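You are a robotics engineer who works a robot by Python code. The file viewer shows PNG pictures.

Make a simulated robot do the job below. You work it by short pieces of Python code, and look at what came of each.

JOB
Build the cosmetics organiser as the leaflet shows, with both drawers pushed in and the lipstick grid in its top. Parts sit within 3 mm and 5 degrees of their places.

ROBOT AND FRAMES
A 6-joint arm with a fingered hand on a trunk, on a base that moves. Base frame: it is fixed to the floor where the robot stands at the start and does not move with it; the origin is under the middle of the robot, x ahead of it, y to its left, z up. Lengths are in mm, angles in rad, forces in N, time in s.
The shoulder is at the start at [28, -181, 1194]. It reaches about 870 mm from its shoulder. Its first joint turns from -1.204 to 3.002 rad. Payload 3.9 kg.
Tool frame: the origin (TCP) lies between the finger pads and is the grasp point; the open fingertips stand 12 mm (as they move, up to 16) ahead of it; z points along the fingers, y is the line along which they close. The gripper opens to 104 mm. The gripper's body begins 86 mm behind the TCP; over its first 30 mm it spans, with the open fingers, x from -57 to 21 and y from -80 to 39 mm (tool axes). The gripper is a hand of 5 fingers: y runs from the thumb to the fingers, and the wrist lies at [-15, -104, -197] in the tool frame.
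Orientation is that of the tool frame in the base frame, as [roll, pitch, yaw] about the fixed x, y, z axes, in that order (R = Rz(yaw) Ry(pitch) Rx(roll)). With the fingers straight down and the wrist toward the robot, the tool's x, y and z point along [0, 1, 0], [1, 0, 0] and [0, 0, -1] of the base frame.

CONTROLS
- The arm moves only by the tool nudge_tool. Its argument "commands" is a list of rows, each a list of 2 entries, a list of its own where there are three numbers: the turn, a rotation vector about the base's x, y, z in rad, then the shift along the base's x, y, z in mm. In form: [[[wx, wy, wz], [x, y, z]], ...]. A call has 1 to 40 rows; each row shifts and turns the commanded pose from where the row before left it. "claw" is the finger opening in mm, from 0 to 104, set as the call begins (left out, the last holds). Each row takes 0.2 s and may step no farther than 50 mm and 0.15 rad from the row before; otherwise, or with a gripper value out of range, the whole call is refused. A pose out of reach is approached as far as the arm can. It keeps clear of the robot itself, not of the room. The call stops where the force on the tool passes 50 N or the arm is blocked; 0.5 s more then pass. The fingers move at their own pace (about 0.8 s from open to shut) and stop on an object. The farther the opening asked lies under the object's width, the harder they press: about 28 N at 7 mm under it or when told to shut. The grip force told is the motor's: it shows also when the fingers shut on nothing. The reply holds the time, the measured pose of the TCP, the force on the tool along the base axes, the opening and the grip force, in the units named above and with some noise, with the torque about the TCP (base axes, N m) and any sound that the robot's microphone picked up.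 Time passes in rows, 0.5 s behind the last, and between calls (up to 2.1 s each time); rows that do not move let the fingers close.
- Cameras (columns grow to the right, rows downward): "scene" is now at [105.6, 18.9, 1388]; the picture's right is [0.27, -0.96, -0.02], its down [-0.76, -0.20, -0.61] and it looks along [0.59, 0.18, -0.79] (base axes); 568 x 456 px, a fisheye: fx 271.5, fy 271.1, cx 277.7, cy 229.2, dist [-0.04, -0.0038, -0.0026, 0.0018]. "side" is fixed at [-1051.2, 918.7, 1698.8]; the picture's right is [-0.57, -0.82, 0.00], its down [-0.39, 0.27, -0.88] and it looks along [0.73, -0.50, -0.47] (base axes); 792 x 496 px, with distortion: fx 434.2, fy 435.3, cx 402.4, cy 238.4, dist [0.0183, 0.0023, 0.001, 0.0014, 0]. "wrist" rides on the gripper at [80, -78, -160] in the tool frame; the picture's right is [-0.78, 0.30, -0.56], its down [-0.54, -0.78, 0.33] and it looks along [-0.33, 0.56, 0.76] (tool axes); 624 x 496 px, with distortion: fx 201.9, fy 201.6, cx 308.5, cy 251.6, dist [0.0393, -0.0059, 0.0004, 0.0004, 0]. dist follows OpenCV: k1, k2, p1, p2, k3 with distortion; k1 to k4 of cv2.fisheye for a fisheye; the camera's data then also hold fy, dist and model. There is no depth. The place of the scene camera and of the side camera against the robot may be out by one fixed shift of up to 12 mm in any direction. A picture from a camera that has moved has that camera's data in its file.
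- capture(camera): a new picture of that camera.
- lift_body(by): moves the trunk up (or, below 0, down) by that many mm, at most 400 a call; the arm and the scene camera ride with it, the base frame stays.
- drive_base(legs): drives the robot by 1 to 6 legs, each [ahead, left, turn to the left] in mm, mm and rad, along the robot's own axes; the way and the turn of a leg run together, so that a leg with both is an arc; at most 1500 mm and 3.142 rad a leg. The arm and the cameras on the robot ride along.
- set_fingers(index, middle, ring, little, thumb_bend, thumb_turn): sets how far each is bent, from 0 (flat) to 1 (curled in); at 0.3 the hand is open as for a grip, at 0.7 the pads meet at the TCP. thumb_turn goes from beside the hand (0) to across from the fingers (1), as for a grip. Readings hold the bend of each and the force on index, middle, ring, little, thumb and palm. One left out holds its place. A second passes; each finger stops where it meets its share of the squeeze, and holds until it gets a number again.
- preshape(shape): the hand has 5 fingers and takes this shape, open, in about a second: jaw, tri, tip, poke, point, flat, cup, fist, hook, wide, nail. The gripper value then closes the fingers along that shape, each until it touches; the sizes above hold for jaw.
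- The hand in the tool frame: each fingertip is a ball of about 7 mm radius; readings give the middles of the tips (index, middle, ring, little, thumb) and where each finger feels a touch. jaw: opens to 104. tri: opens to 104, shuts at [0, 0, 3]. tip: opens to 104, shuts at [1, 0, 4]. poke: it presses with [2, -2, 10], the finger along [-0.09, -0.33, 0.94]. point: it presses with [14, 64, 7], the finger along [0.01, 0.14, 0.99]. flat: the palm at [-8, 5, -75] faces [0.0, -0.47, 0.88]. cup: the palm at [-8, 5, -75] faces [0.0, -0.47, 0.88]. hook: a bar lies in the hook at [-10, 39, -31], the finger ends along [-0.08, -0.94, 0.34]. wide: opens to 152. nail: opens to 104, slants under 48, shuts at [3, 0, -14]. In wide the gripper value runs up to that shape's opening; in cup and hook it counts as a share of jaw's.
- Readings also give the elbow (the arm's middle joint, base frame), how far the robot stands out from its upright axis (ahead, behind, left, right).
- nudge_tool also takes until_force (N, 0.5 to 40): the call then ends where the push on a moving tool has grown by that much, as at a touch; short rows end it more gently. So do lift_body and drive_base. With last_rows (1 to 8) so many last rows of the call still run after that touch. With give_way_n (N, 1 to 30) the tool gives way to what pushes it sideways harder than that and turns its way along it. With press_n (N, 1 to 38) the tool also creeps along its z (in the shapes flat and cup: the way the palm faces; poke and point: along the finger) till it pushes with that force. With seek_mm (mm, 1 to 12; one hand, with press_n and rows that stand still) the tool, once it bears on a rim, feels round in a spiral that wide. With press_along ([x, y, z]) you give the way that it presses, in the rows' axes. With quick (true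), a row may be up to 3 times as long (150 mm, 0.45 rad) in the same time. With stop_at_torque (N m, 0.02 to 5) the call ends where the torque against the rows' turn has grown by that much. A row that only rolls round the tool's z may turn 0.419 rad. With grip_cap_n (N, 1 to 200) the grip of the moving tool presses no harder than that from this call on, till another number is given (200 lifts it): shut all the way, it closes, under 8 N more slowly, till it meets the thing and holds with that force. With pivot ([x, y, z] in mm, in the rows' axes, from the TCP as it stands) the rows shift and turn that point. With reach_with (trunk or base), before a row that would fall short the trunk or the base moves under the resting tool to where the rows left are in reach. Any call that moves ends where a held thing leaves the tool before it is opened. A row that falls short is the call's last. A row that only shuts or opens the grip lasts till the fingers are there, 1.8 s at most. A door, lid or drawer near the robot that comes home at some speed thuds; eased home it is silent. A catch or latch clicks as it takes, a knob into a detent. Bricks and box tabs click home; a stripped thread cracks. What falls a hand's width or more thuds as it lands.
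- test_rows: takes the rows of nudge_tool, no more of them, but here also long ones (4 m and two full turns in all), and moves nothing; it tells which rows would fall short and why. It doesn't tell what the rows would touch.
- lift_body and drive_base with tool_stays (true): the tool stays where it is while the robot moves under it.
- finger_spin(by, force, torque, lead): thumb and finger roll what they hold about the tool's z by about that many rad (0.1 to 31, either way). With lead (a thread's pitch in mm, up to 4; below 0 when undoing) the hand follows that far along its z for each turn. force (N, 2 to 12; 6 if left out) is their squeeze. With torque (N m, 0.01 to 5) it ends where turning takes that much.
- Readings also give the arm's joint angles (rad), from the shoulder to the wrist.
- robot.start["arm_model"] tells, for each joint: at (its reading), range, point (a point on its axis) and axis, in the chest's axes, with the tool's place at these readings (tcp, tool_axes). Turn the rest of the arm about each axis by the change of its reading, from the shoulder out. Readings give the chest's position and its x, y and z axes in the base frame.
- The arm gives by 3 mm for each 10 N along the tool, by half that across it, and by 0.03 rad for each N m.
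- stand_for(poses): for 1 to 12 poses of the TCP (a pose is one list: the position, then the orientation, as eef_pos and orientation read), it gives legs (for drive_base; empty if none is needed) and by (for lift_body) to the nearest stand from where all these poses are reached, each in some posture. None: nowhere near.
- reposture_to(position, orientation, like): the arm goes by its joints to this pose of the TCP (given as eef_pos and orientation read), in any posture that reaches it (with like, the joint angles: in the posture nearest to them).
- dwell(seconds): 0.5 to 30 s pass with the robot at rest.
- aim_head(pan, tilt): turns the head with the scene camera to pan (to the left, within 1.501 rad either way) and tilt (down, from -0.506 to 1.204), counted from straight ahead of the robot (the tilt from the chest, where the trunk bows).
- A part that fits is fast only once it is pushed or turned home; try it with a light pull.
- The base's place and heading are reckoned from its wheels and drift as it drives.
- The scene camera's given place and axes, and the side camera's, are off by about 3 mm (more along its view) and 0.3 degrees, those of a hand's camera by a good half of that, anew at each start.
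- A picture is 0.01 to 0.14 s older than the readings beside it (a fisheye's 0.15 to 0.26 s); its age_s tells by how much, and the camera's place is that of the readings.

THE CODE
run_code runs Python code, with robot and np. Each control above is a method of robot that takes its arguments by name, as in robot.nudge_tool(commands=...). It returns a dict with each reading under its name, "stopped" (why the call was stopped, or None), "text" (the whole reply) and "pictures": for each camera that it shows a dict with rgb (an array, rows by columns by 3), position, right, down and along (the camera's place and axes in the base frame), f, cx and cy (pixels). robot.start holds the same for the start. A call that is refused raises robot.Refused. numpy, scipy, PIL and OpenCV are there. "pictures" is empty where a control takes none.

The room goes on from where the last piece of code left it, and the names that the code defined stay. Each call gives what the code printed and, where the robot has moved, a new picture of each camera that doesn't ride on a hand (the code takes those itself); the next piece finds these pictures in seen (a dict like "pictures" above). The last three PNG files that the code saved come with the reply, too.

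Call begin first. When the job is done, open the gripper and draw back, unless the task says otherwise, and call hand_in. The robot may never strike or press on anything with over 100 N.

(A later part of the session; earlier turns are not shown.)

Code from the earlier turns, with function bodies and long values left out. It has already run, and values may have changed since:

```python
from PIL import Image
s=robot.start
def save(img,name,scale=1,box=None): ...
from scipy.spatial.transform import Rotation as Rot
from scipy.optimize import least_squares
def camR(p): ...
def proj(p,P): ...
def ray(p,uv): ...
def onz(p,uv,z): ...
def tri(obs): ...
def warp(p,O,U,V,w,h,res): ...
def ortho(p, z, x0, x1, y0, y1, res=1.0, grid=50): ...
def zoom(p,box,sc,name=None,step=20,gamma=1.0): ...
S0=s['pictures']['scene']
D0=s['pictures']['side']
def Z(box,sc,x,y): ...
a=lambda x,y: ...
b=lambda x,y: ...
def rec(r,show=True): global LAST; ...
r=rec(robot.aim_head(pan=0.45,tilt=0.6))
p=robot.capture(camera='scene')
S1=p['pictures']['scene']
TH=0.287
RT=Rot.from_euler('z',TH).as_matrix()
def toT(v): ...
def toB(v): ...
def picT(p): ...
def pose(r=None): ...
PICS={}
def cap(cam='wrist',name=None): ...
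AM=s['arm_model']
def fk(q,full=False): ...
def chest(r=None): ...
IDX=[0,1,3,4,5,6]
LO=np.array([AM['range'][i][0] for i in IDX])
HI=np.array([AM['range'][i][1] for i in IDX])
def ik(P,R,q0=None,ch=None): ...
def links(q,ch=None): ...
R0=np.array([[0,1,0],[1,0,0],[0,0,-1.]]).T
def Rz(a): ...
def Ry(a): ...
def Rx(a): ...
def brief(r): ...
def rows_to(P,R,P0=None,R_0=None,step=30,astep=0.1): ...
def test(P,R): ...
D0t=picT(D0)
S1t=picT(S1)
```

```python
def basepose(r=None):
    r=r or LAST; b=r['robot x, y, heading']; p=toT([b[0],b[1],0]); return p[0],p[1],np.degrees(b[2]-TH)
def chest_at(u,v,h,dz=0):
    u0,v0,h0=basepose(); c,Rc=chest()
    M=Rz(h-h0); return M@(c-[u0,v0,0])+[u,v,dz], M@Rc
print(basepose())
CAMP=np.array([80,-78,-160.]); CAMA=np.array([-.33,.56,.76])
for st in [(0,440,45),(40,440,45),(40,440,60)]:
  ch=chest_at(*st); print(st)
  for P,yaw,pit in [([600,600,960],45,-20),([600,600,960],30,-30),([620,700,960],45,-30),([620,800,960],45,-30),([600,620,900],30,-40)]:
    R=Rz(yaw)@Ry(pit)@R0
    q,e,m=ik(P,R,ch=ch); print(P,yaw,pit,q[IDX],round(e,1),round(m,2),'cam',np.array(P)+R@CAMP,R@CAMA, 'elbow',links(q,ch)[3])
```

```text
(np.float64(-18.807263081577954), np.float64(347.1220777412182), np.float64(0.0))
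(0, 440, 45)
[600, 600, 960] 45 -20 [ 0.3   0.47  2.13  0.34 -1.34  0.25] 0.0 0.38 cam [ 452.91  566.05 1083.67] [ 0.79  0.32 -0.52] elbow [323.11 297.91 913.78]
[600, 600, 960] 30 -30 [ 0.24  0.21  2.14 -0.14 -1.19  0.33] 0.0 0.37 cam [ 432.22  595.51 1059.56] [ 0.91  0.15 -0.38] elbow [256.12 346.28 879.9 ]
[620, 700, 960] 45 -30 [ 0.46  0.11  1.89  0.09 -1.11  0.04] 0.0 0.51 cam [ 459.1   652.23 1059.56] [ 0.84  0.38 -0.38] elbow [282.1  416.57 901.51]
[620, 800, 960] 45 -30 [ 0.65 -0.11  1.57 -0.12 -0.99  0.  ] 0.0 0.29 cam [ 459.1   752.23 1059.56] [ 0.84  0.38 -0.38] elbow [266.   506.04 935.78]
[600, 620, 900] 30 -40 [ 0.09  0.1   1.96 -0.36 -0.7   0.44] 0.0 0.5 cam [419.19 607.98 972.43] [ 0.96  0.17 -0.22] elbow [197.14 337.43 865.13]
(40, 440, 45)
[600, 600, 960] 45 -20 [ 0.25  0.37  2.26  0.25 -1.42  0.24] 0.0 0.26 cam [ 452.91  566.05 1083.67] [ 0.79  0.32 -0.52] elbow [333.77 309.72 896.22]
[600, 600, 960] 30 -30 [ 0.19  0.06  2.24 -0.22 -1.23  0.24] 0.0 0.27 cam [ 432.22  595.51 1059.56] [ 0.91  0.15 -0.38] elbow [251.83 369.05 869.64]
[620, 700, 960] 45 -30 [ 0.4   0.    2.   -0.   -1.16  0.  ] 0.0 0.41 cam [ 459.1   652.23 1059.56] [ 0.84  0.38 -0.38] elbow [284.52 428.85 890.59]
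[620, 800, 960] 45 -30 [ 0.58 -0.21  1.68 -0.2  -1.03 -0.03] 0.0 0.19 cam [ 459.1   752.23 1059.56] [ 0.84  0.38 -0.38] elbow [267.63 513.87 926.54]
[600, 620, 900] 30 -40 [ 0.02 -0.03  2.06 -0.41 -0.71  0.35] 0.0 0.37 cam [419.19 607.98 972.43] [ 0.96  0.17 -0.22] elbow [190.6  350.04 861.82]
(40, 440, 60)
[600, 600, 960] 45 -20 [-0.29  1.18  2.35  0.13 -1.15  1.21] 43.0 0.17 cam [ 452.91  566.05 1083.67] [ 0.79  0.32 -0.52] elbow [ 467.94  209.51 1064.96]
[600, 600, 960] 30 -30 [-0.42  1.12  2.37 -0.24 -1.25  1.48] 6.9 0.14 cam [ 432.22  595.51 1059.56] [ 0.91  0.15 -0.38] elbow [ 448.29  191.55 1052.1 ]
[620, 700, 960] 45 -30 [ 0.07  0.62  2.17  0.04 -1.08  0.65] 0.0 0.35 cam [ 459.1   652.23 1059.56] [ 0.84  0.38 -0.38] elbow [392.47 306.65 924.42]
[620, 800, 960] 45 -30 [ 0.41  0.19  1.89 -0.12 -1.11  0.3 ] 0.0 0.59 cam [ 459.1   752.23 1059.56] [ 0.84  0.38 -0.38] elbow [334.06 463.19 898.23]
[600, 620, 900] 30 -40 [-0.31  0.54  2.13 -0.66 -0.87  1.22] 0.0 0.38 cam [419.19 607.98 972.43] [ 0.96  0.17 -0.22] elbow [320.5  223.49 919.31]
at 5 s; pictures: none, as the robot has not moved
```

```python
def drive_to(u,v,h,**kw):
    u0,v0,h0=basepose(); d=Rz(-h0)@np.array([u-u0,v-v0,0]); legs=[]
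    if np.linalg.norm(d)>3: legs.append([float(d[0]),float(d[1]),0])
    if abs(h-h0)>0.5: legs.append([0,0,float(np.radians(h-h0))])
    r=rec(robot.drive_base(legs=legs,**kw)); print('base',np.round(basepose(),1)); return r
def nudge(rows,show=True,**kw):
    return rec(robot.nudge_tool(commands=rows,**kw),show)
ZR=[[0,0,0],[0,0,0]]
def move(P,R=None,step=30,astep=0.1,show=True,**kw):
    if R is None: R=pose()[1]
    rows=rows_to(P,R,step=step,astep=astep)
    while rows:
        r=nudge(rows[:40],show,**kw); rows=rows[40:]
        if r['stopped']: break
    return r
def pathcheck(P,R,n=8,P0=None,R_0=None,q=None,ch=None,verbose=False):
    if P0 is None: P0,R_0=pose()
    w=Rot.from_matrix(R@R_0.T).as_rotvec(); worst=0; mm=9; ez=1e9
    for t in np.linspace(0,1,n+1)[1:]:
        q,e,m=ik(P0+t*(np.array(P)-P0),Rot.from_rotvec(w*t).as_matrix()@R_0,q,ch)
        worst=max(worst,e); mm=min(mm,m); L=links(q,ch)
        if verbose: print(round(t,2),q[IDX],round(e,1),'elbow',L[3].round(),'wrist',L[5].round())
    return round(worst,1),round(mm,2),q
drive_to(0,430,45)
R=Rz(45)@Ry(-30)@R0
print(pathcheck([620,680,960],R,verbose=True)); t=test([620,680,960],R)
```

```text
t 8.4 P [ 570.2  535.9 1065.3] rpy [ 0.2 -0.  45.8] F [-0.4  0.2 -0.4] M [0.02 0.02 0.01] gap 103.8 gf 0.0 q [ 0.68  0.67  2.2   0.76 -2.02  0.41] stop None
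base [  2.3 434.   45.7]
0.12 [ 0.64  0.61  2.18  0.65 -1.93  0.36] 0.0 elbow [404. 315. 982.] wrist [ 506.  459. 1242.]
0.25 [ 0.6   0.53  2.17  0.54 -1.85  0.3 ] 0.0 elbow [389. 330. 964.] wrist [ 503.  469. 1221.]
0.38 [ 0.57  0.46  2.15  0.44 -1.75  0.25] 0.0 elbow [371. 343. 948.] wrist [ 501.  479. 1199.]
0.5 [ 0.53  0.39  2.12  0.35 -1.64  0.2 ] 0.0 elbow [354. 355. 934.] wrist [ 499.  489. 1176.]
0.62 [ 0.5   0.32  2.08  0.27 -1.52  0.16] 0.0 elbow [336. 366. 922.] wrist [ 498.  500. 1153.]
0.75 [ 0.47  0.26  2.04  0.21 -1.39  0.12] 0.0 elbow [318. 375. 912.] wrist [ 497.  511. 1128.]
0.88 [ 0.45  0.21  1.98  0.15 -1.26  0.09] 0.0 elbow [302. 384. 905.] wrist [ 497.  523. 1104.]
1.0 [ 0.43  0.16  1.92  0.11 -1.11  0.07] 0.0 elbow [287. 392. 899.] wrist [ 497.  536. 1079.]
(0.0, 0.08, array([ 0.43,  0.16,  0.  ,  1.92,  0.11, -1.11,  0.07]))
every row is in reach
fingertips at the last pose, as now bent (base frame): [[420.0, 876.0, 988.0], [436.0, 869.0, 988.0], [450.0, 860.0, 991.0], [458.0, 843.0, 1007.0], [377.0, 784.0, 931.0]]
at 8 s; pictures: scene, side
```

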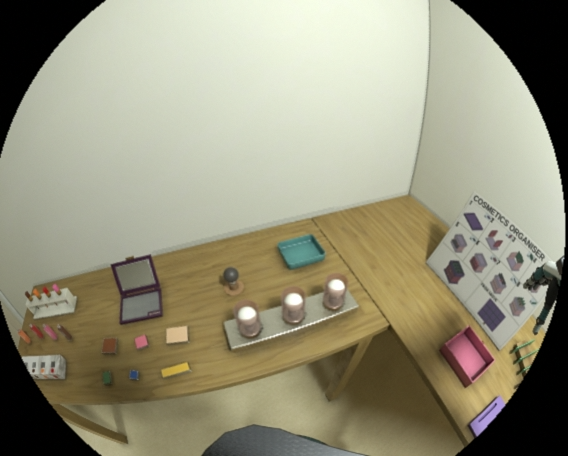

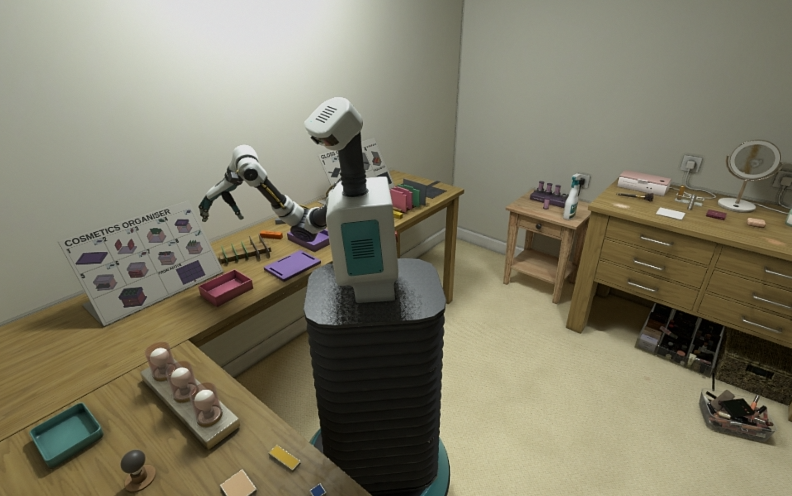

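```python
rec(robot.aim_head(pan=-0.6,tilt=0.8),False)
move([620,680,960],R)
W=cap(name='leaf1'); save(W['rgb'],'a.png',2.5)
```

```text
t 12.7 P [619.6 679.5 961.1] rpy [ -0.1 -29.6  45.1] F [ 0.4 -0.1  0.8] M [0.03 0.03 0.01] gap 103.8 gf 0.0 q [ 0.43  0.15  1.94  0.1  -1.14  0.06] stop None
at 13 s; pictures: scene, side, a.png
```

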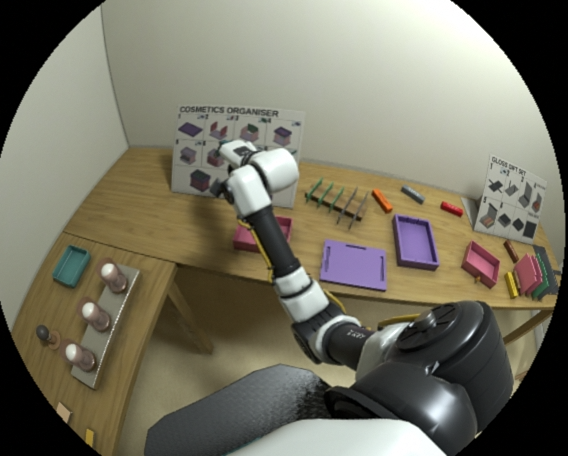

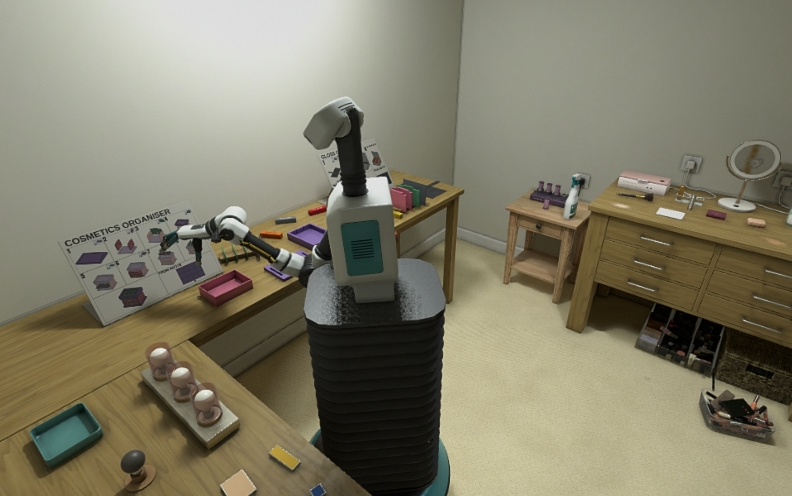

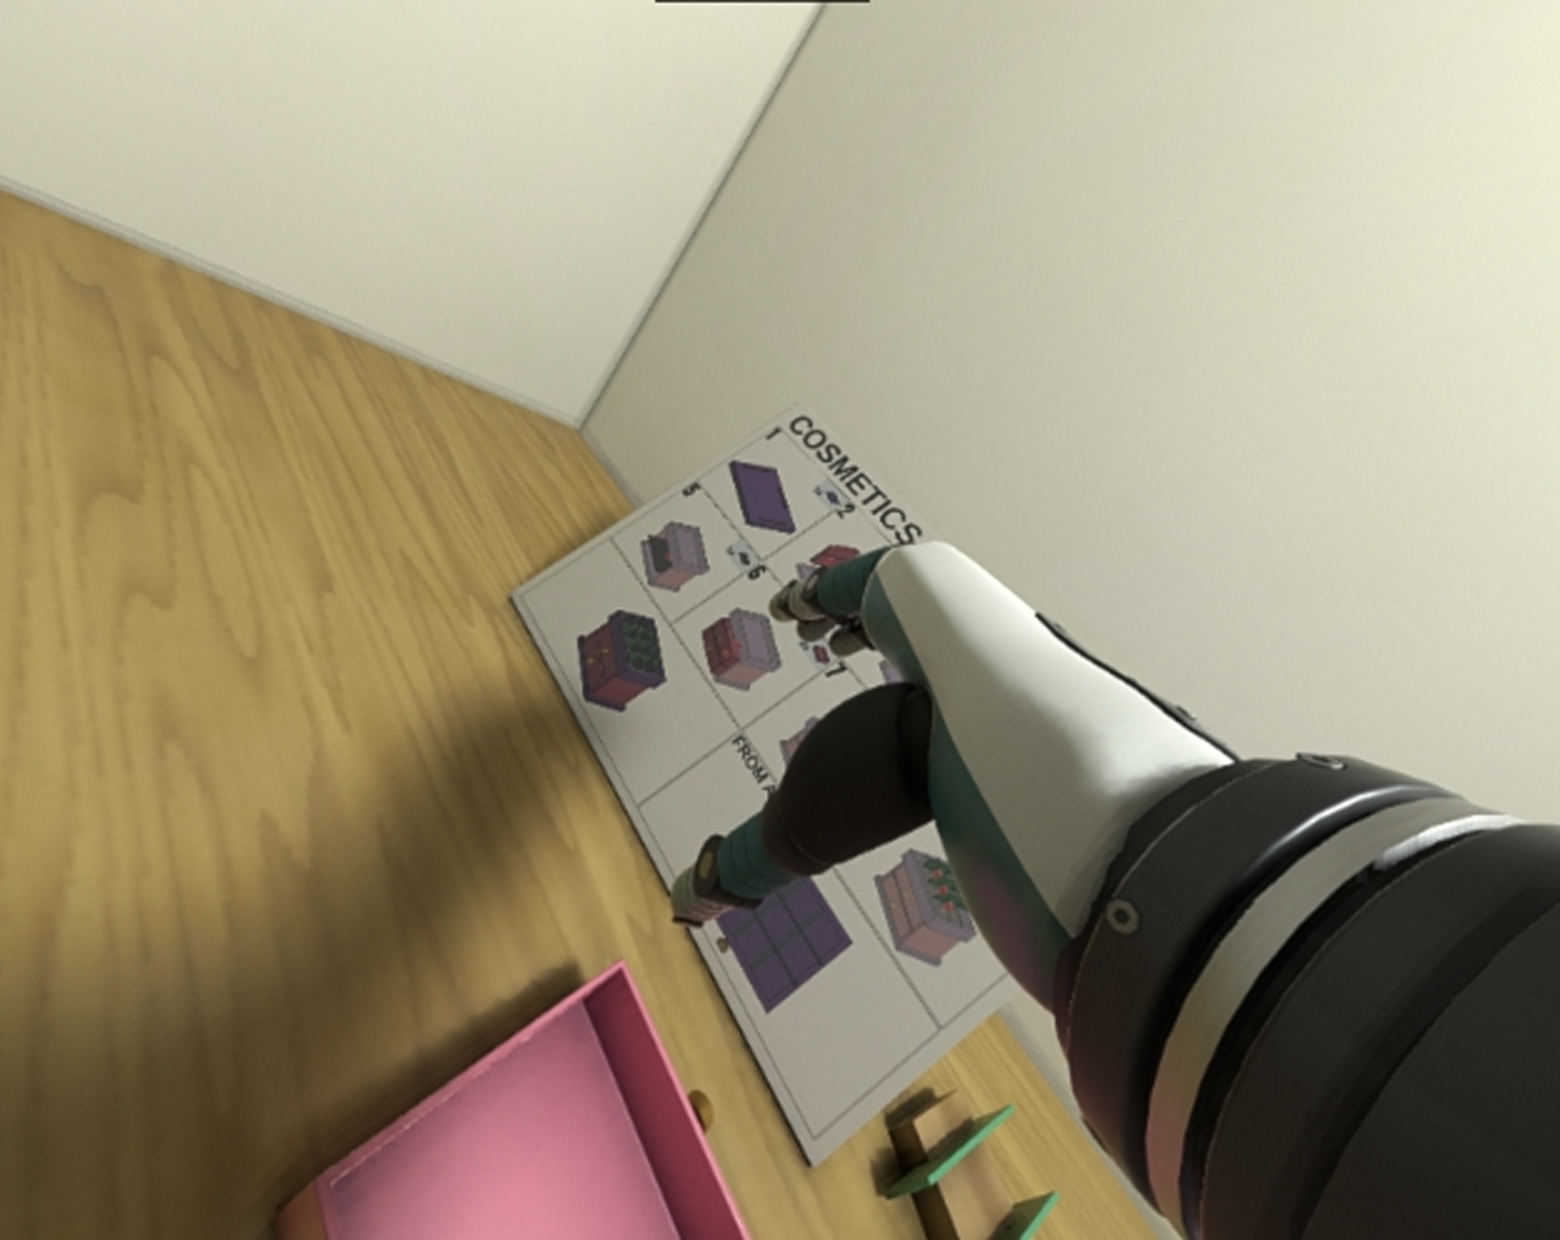

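```python
S2=cap('scene','s2')
w=lambda x,y:(x/2.5-.4,y/2.5-.4)
BL=tri([(W,w(511,597)),(S1t,w(561,575))]); BR=tri([(W,w(812,1167)),(S1t,w(835,653))]); TL=tri([(W,w(797,403)),(S1t,w(594,374))])
print(BL,BR,TL)
print(tri([(W,w(511,597)),(D0t,(103,325.5))]),tri([(W,w(797,403)),(D0t,(58,240.5))]),tri([(W,w(812,1167)),(D0t,a(198,610))]))
```

```text
(array([674.56, 902.13, 822.91]), [5.8, 2.88]) (array([715.33, 515.02, 785.92]), [8.86, 3.32]) (array([ 920.79,  988.94, 1034.5 ]), [2.61, 1.69])
(array([691.79, 924.27, 792.64]), [1.28, 0.81]) (array([ 835.27,  925.67, 1045.83]), [3.87, 2.58]) (array([687.1 , 519.51, 798.98]), [7.83, 1.79])
at 13 s; pictures: none, as the robot has not moved
```

```python
R=Rz(15)@Ry(-12)@R0
for P in ([640,560,930],[640,700,930]):
    print(pathcheck(P,R))
move([640,560,930],R,claw=30)
W=cap(name='leaf2'); save(W['rgb'],'a.png',2.5)
```

```text
(0.0, 0.48, array([ 0.43,  0.28,  0.  ,  1.92, -0.14, -1.53,  0.49]))
(0.0, 0.33, array([ 0.7 , -0.07,  0.  ,  1.49, -0.47, -1.37,  0.46]))
t 14.7 P [637.2 560.7 932.8] rpy [ -0.1 -12.2  14.6] F [ 0.7 -0.5 -0.1] M [ 0.02  0.   -0.01] gap 29.8 gf 0.0 q [ 0.43  0.26  1.93 -0.17 -1.55  0.48] stop None
at 15 s; pictures: scene, side, a.png
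```

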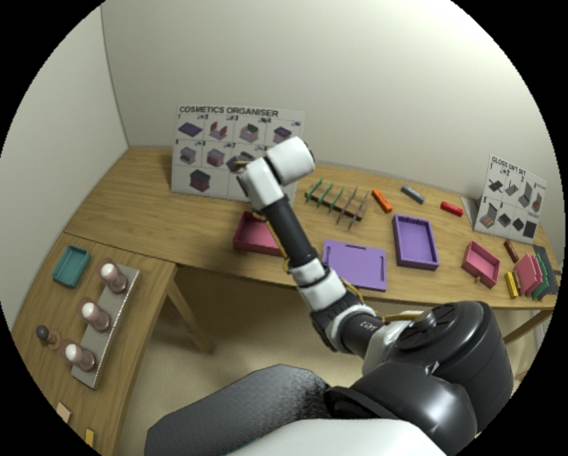

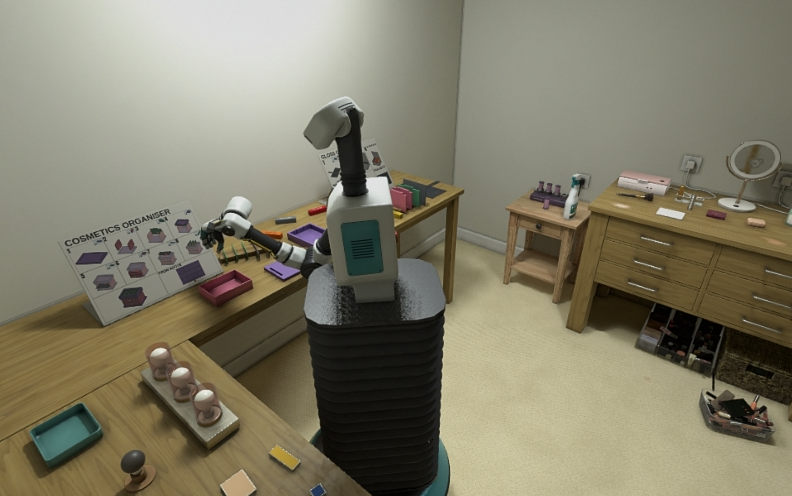

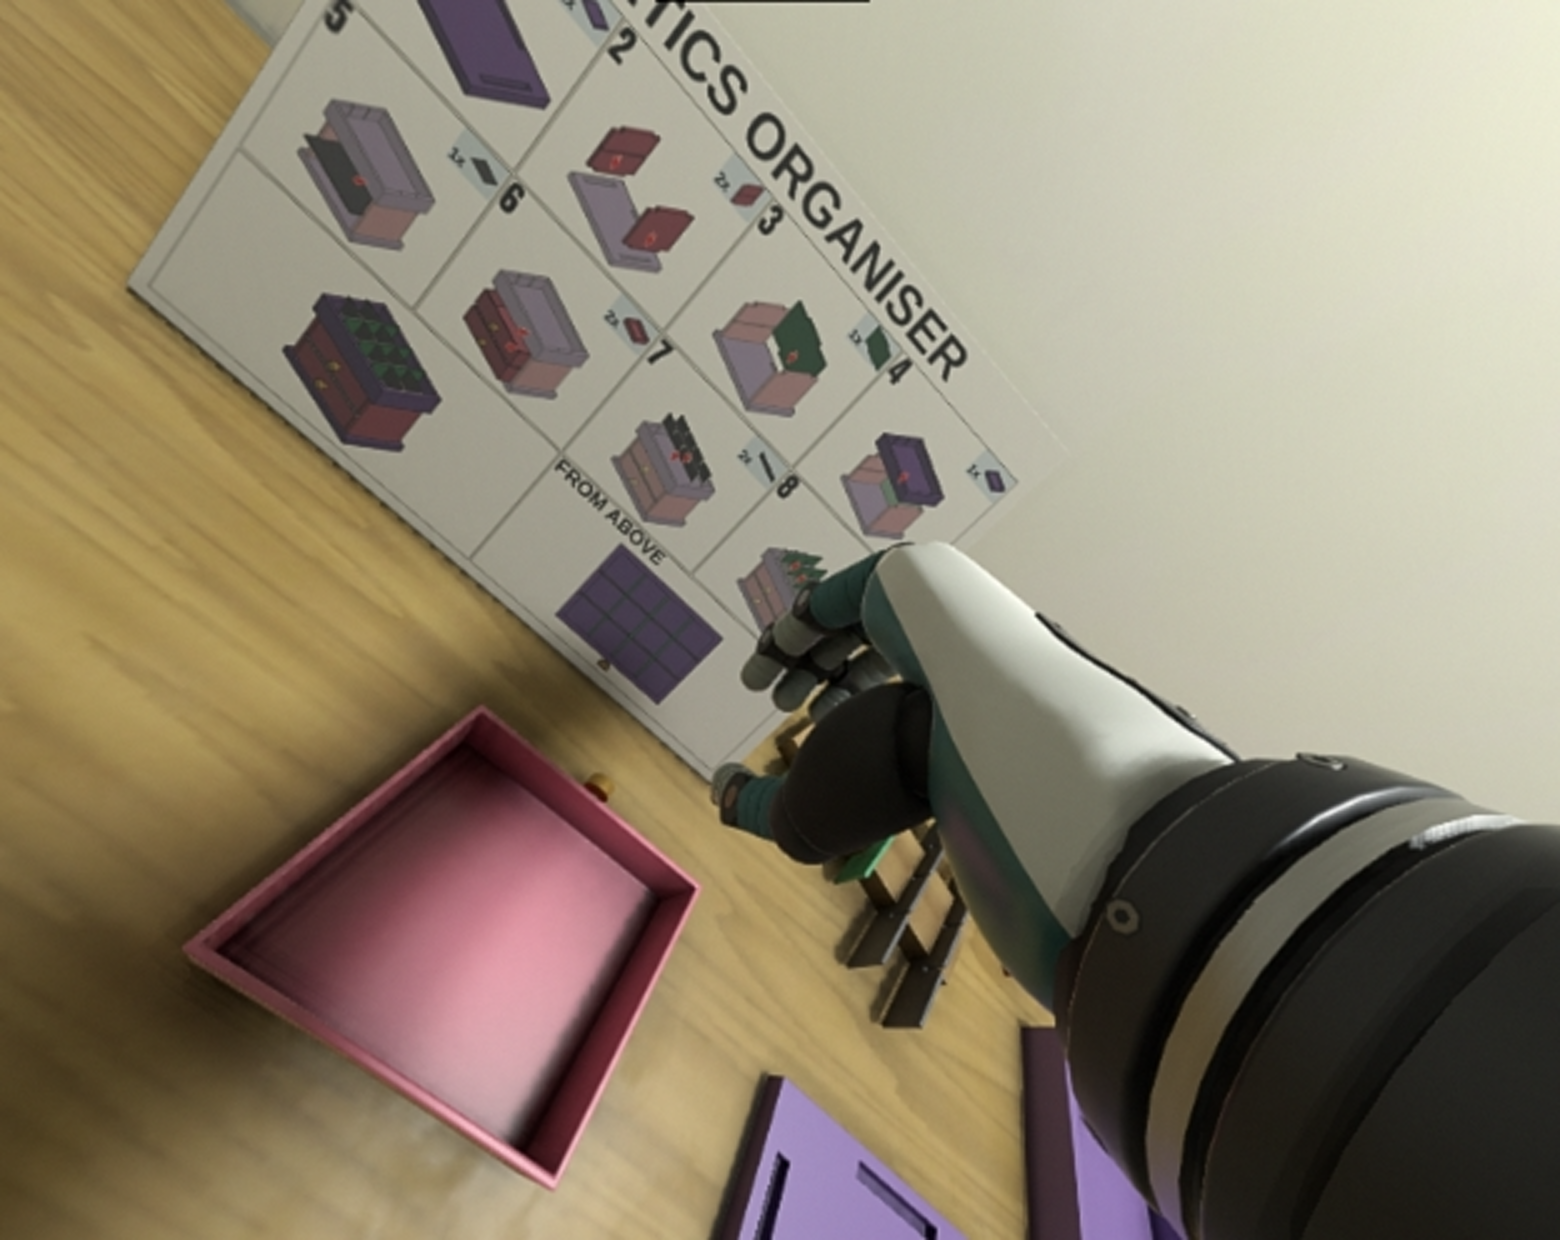

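```python
A=PICS['leaf1']; B=PICS['leaf2']
pts=[]
for pa,pb in [((511,597),(126,290)),((610,539),(240,150)),((639,805),(469,558)),((742,731),(559,452)),((674,622),(414,308)),((762,560),(512,175))]:
    X,e=tri([(A,w(*pa)),(B,w(*pb))]); print(X,e); pts.append(X)
pts=np.array(pts); c=pts.mean(0); n=np.linalg.svd(pts-c)[2][2]; n*=-np.sign(n[0]); print(c,n)
LU=np.cross([0,0,1],n); LU/=np.linalg.norm(LU); LV=-np.cross(n,LU); print(LU,LV)
LO_=pts[0]-LV*295-LU*5
Image.fromarray(warp(B,LO_,LU,LV,1500,1050,0.29)).save('a.png')
```

```text
[690.01 922.3  790.11] [0.66, 1.41]
[748.73 931.09 859.05] [0.47, 1.15]
[701.65 724.51 793.31] [0.77, 0.86]
[740.13 723.36 868.89] [0.47, 0.61]
[743.58 823.74 868.93] [0.93, 1.7]
[792.97 829.69 937.73] [0.92, 1.95]
[736.18 825.78 853.  ] [-0.83  0.01  0.55]
[-0.02 -1.    0.  ] [-0.55  0.01 -0.83]
at 15 s; pictures: a.png
```

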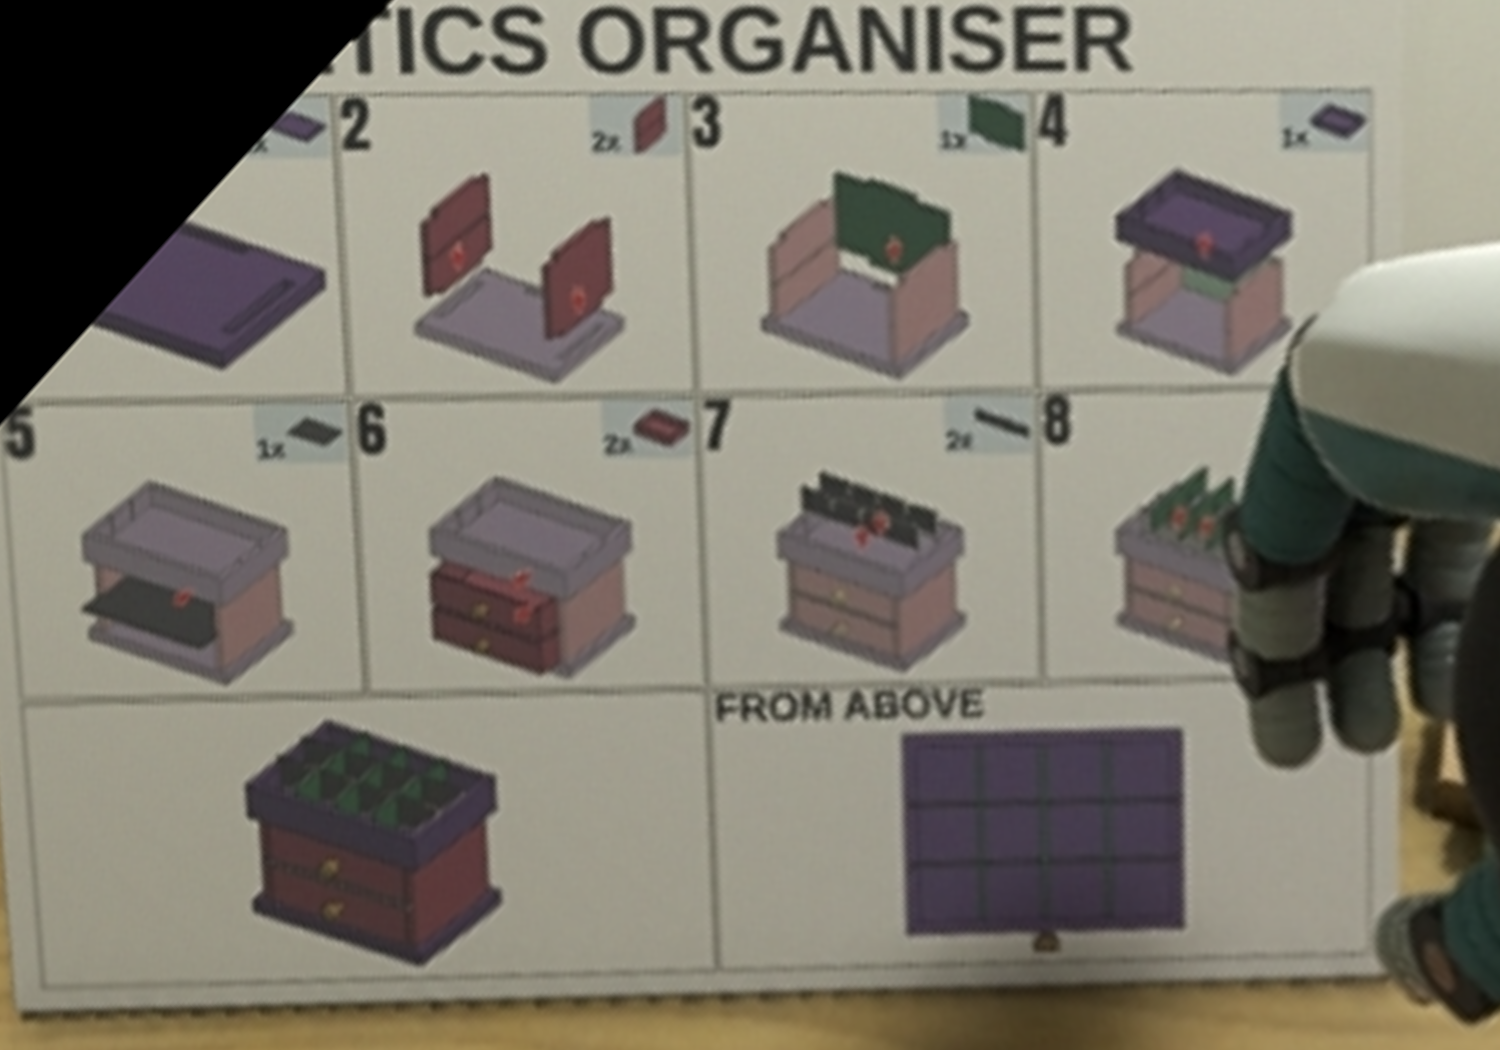

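```python
R=Rz(25)@Ry(-8)@R0
print(pathcheck([715,730,950],R))
move([715,730,950],R)
W=cap(name='leaf3')
Image.fromarray(warp(W,LO_+LV*15,LU,LV,1500,1200,0.16)).save('a.png')
R=Rz(10)@Ry(-8)@R0
move([715,540,950],R)
W=cap(name='leaf4')
Image.fromarray(warp(W,LO_+LV*15+LU*190,LU,LV,1500,1200,0.16)).save('b.png')
save(W['rgb'],'c.png',2)
```

```text
(0.0, 0.46, array([ 0.98,  0.06,  0.  ,  1.1 , -0.2 , -1.26,  0.31]))
t 16.6 P [718.7 731.2 948.9] rpy [-0.1 -7.8 25.2] F [-0.6 -0.2  0.4] M [-0.02 -0.04  0.01] gap 29.8 gf 0.1 q [ 0.98  0.06  1.1  -0.2  -1.27  0.31] stop None
t 18.6 P [713.2 541.3 952.1] rpy [ 0.2 -8.3 10.4] F [ 0.   0.4 -0.6] M [-0.01  0.02  0.  ] gap 29.8 gf 0.0 q [ 0.62  0.41  1.68 -0.02 -1.55  0.52] stop None
at 19 s; pictures: scene, side, a.png, b.png, c.png
```

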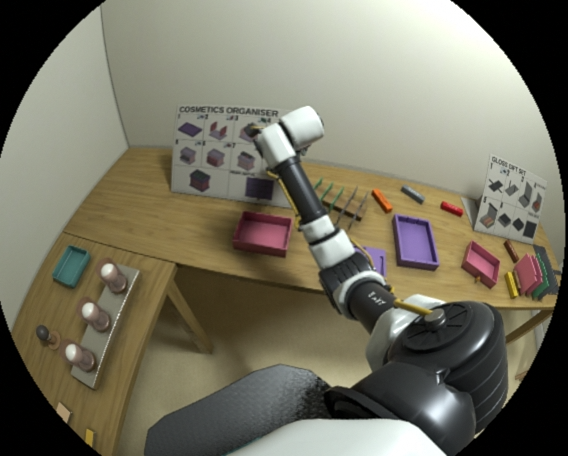

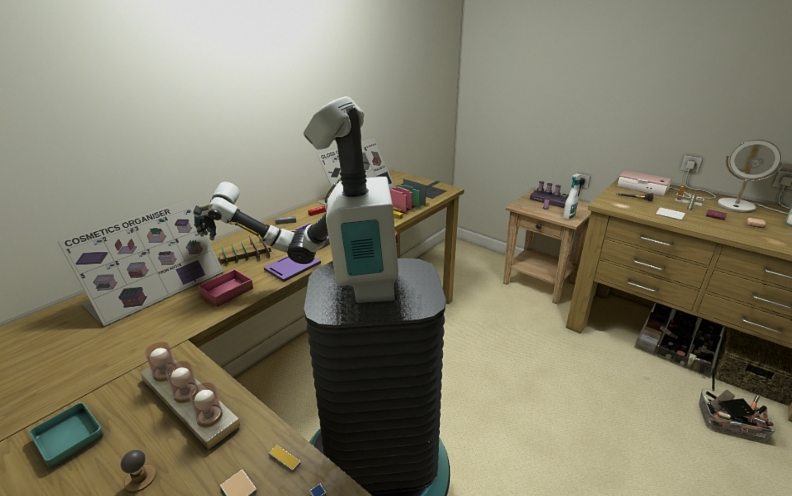

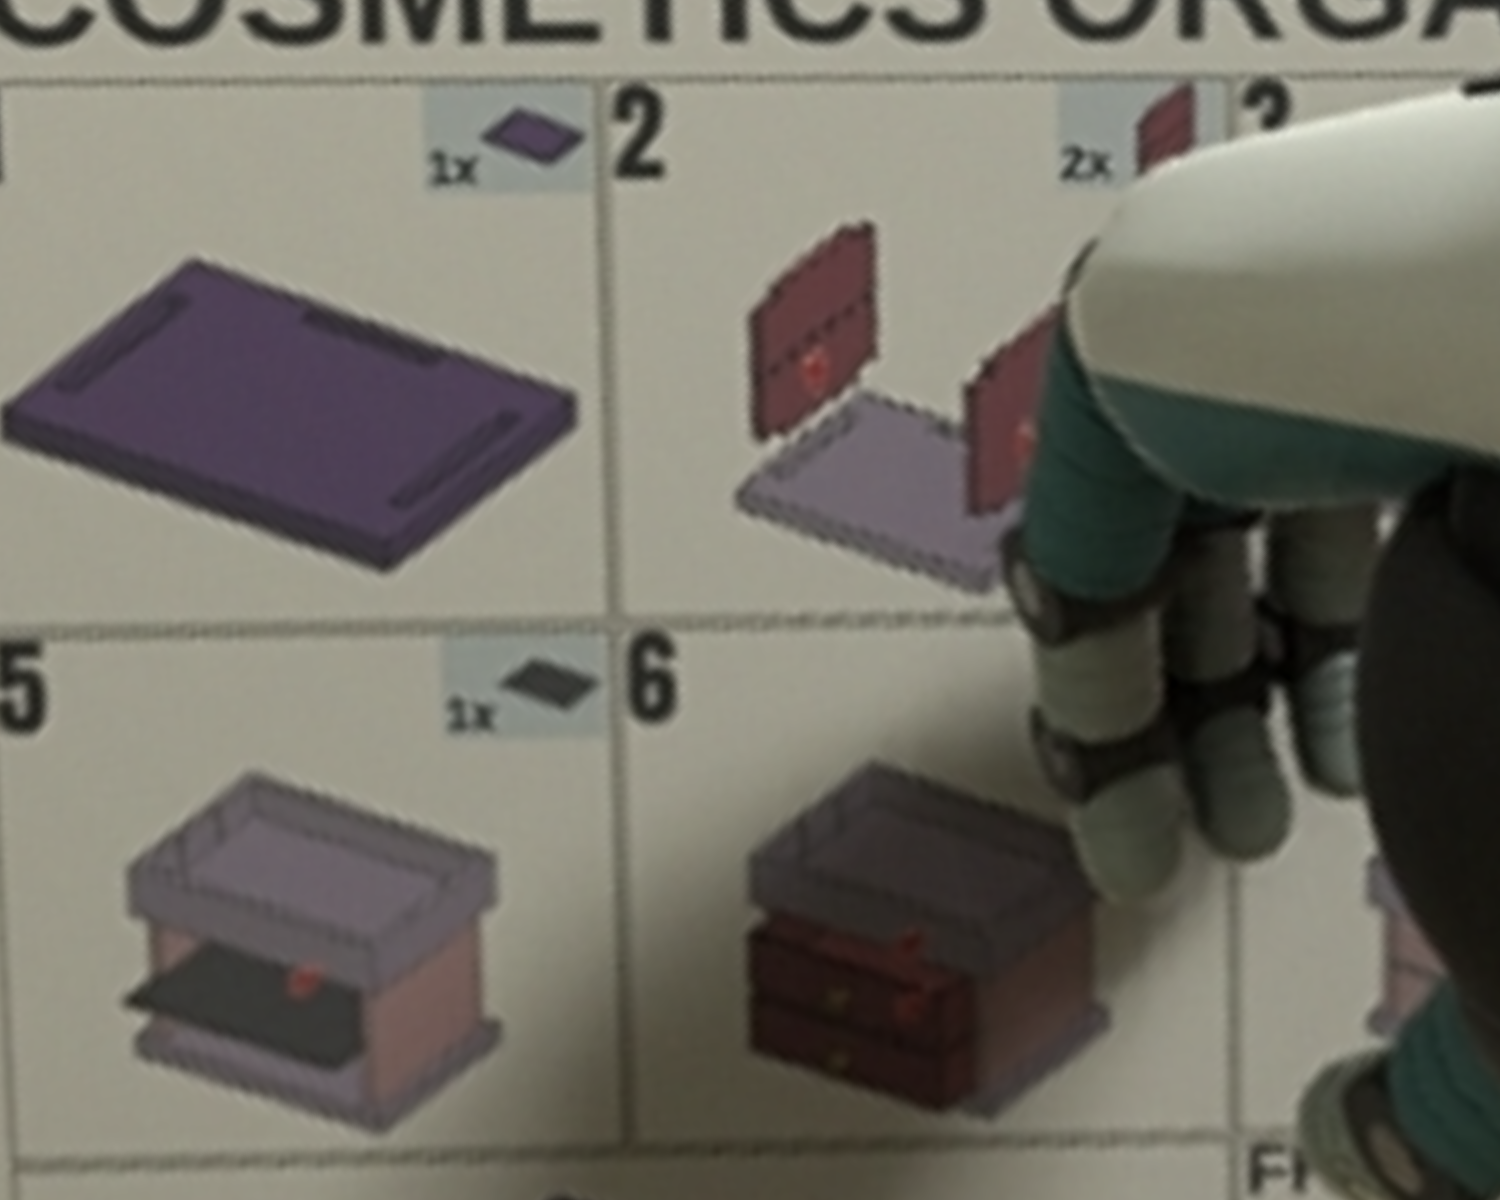

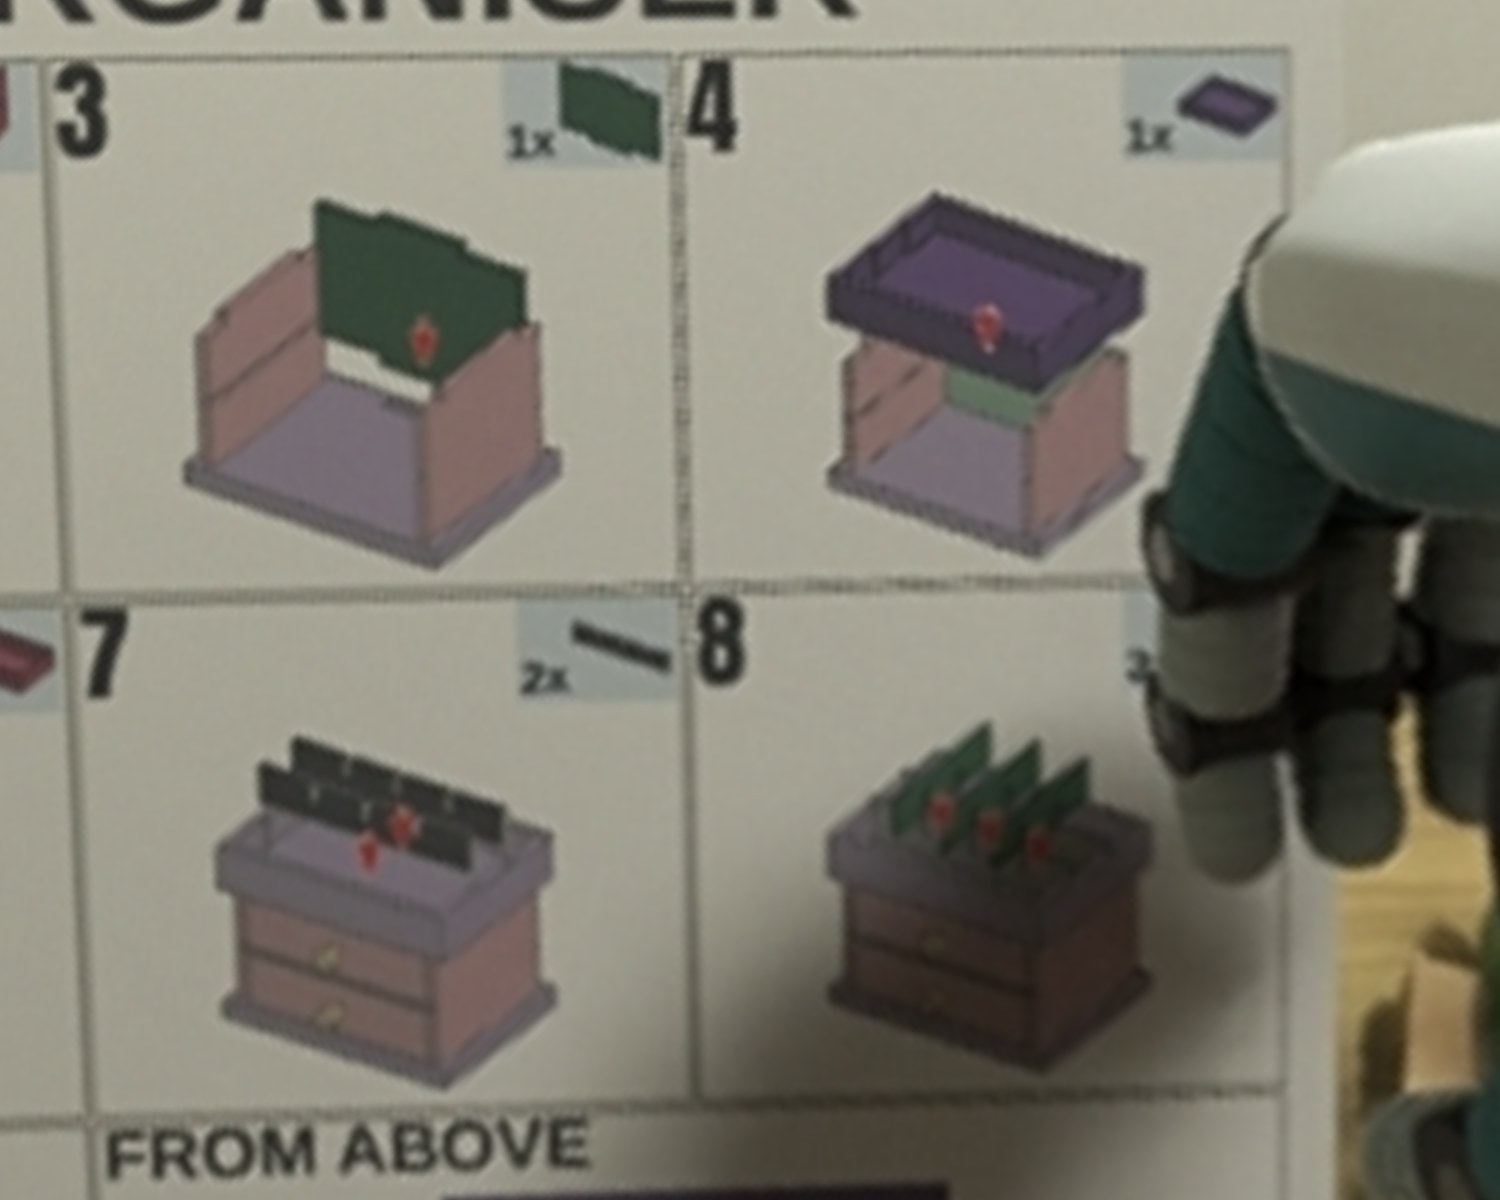

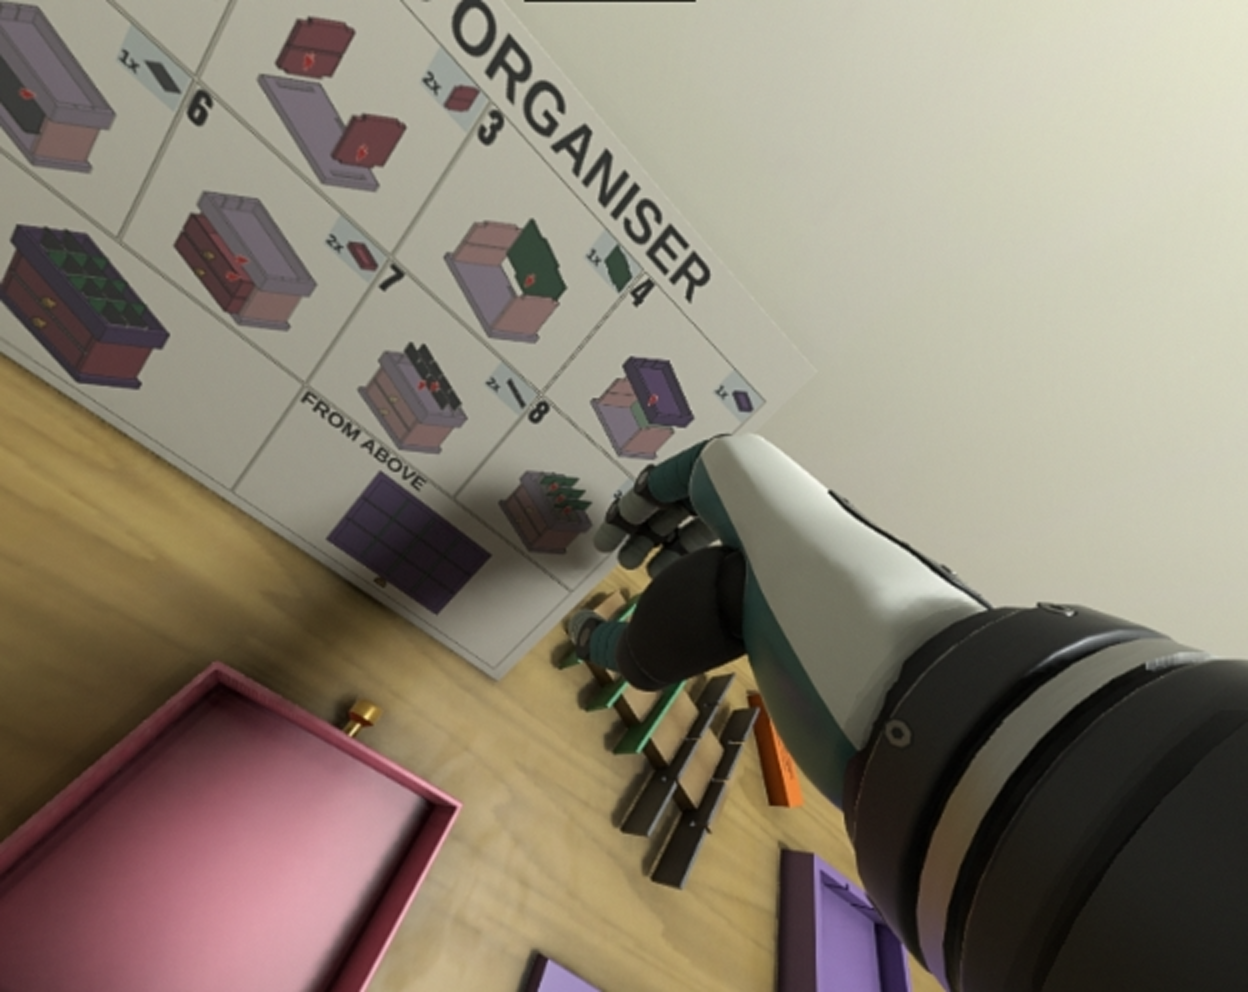

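```python
def settle(n=2,show=False):
    return rec(robot.nudge_tool(commands=[ZR]*n),show)
def meanpose(n=3):
    Ps=[];Rs=[]
    for i in range(n):
        settle(1); P,R=pose(); Ps.append(P); Rs.append(R)
    return np.mean(Ps,0),Rot.from_matrix(np.array(Rs)).mean().as_matrix(),np.array(Ps)
P,R,Ps=meanpose(5); print(Ps)
CMD=[P,R]
def sync():
    settle(2); P,R,_=meanpose(2); CMD[0]=P; CMD[1]=R
def nudge(rows,show=True,**kw):
    r=rec(robot.nudge_tool(commands=rows,**kw),show)
    if r['stopped'] or any(k in kw for k in('press_n','give_way_n')):
        CMD[0],CMD[1]=pose()
    else:
        for w_,d_ in rows:
            CMD[0]=CMD[0]+toT(d_); CMD[1]=Rot.from_rotvec(toT(w_)).as_matrix()@CMD[1]
    return r
def move(P,R=None,step=30,astep=0.1,show=True,tail=2,**kw):
    if R is None: R=CMD[1]
    rows=rows_to(P,R,CMD[0],CMD[1],step=step,astep=astep)+[ZR]*tail
    while rows:
        r=nudge(rows[:40],show,**kw); rows=rows[40:]
        if r['stopped']: break
    return r
def rel(d,R=None,**kw): return move(CMD[0]+np.array(d,float),R,**kw)
move([680,480,950],Rz(10)@Ry(-8)@R0)
R=Rz(10)@R0
print(pathcheck([830,290,900],R))
move([830,290,900],R)
W=cap(name='strips1'); save(W['rgb'],'a.png',2.5)
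```

```text
[[713.28 541.22 952.2 ]
 [713.28 541.22 952.2 ]
 [713.31 541.32 952.2 ]
 [713.31 541.32 952.2 ]
 [713.31 541.32 952.2 ]]
t 21.5 P [679.3 478.5 948.7] rpy [ 0.2 -8.2  9.9] F [ 0.5 -0.6  0.6] M [-0.01 -0.01 -0.02] gap 29.8 gf 0.1 q [ 0.37  0.66  1.95  0.19 -1.59  0.71] stop None
(0.0, 0.51, array([ 0.54,  0.99,  0.  ,  1.13,  0.7 , -1.15,  0.26]))
t 24.6 P [830.6 289.7 896.4] rpy [-0.1 -0.1  9.5] F [0.8 0.3 0.2] M [0.02 0.02 0.02] gap 29.8 gf 0.1 q [ 0.5   1.    1.18  0.69 -1.15  0.32] stop None
at 25 s; pictures: scene, side, a.png
```

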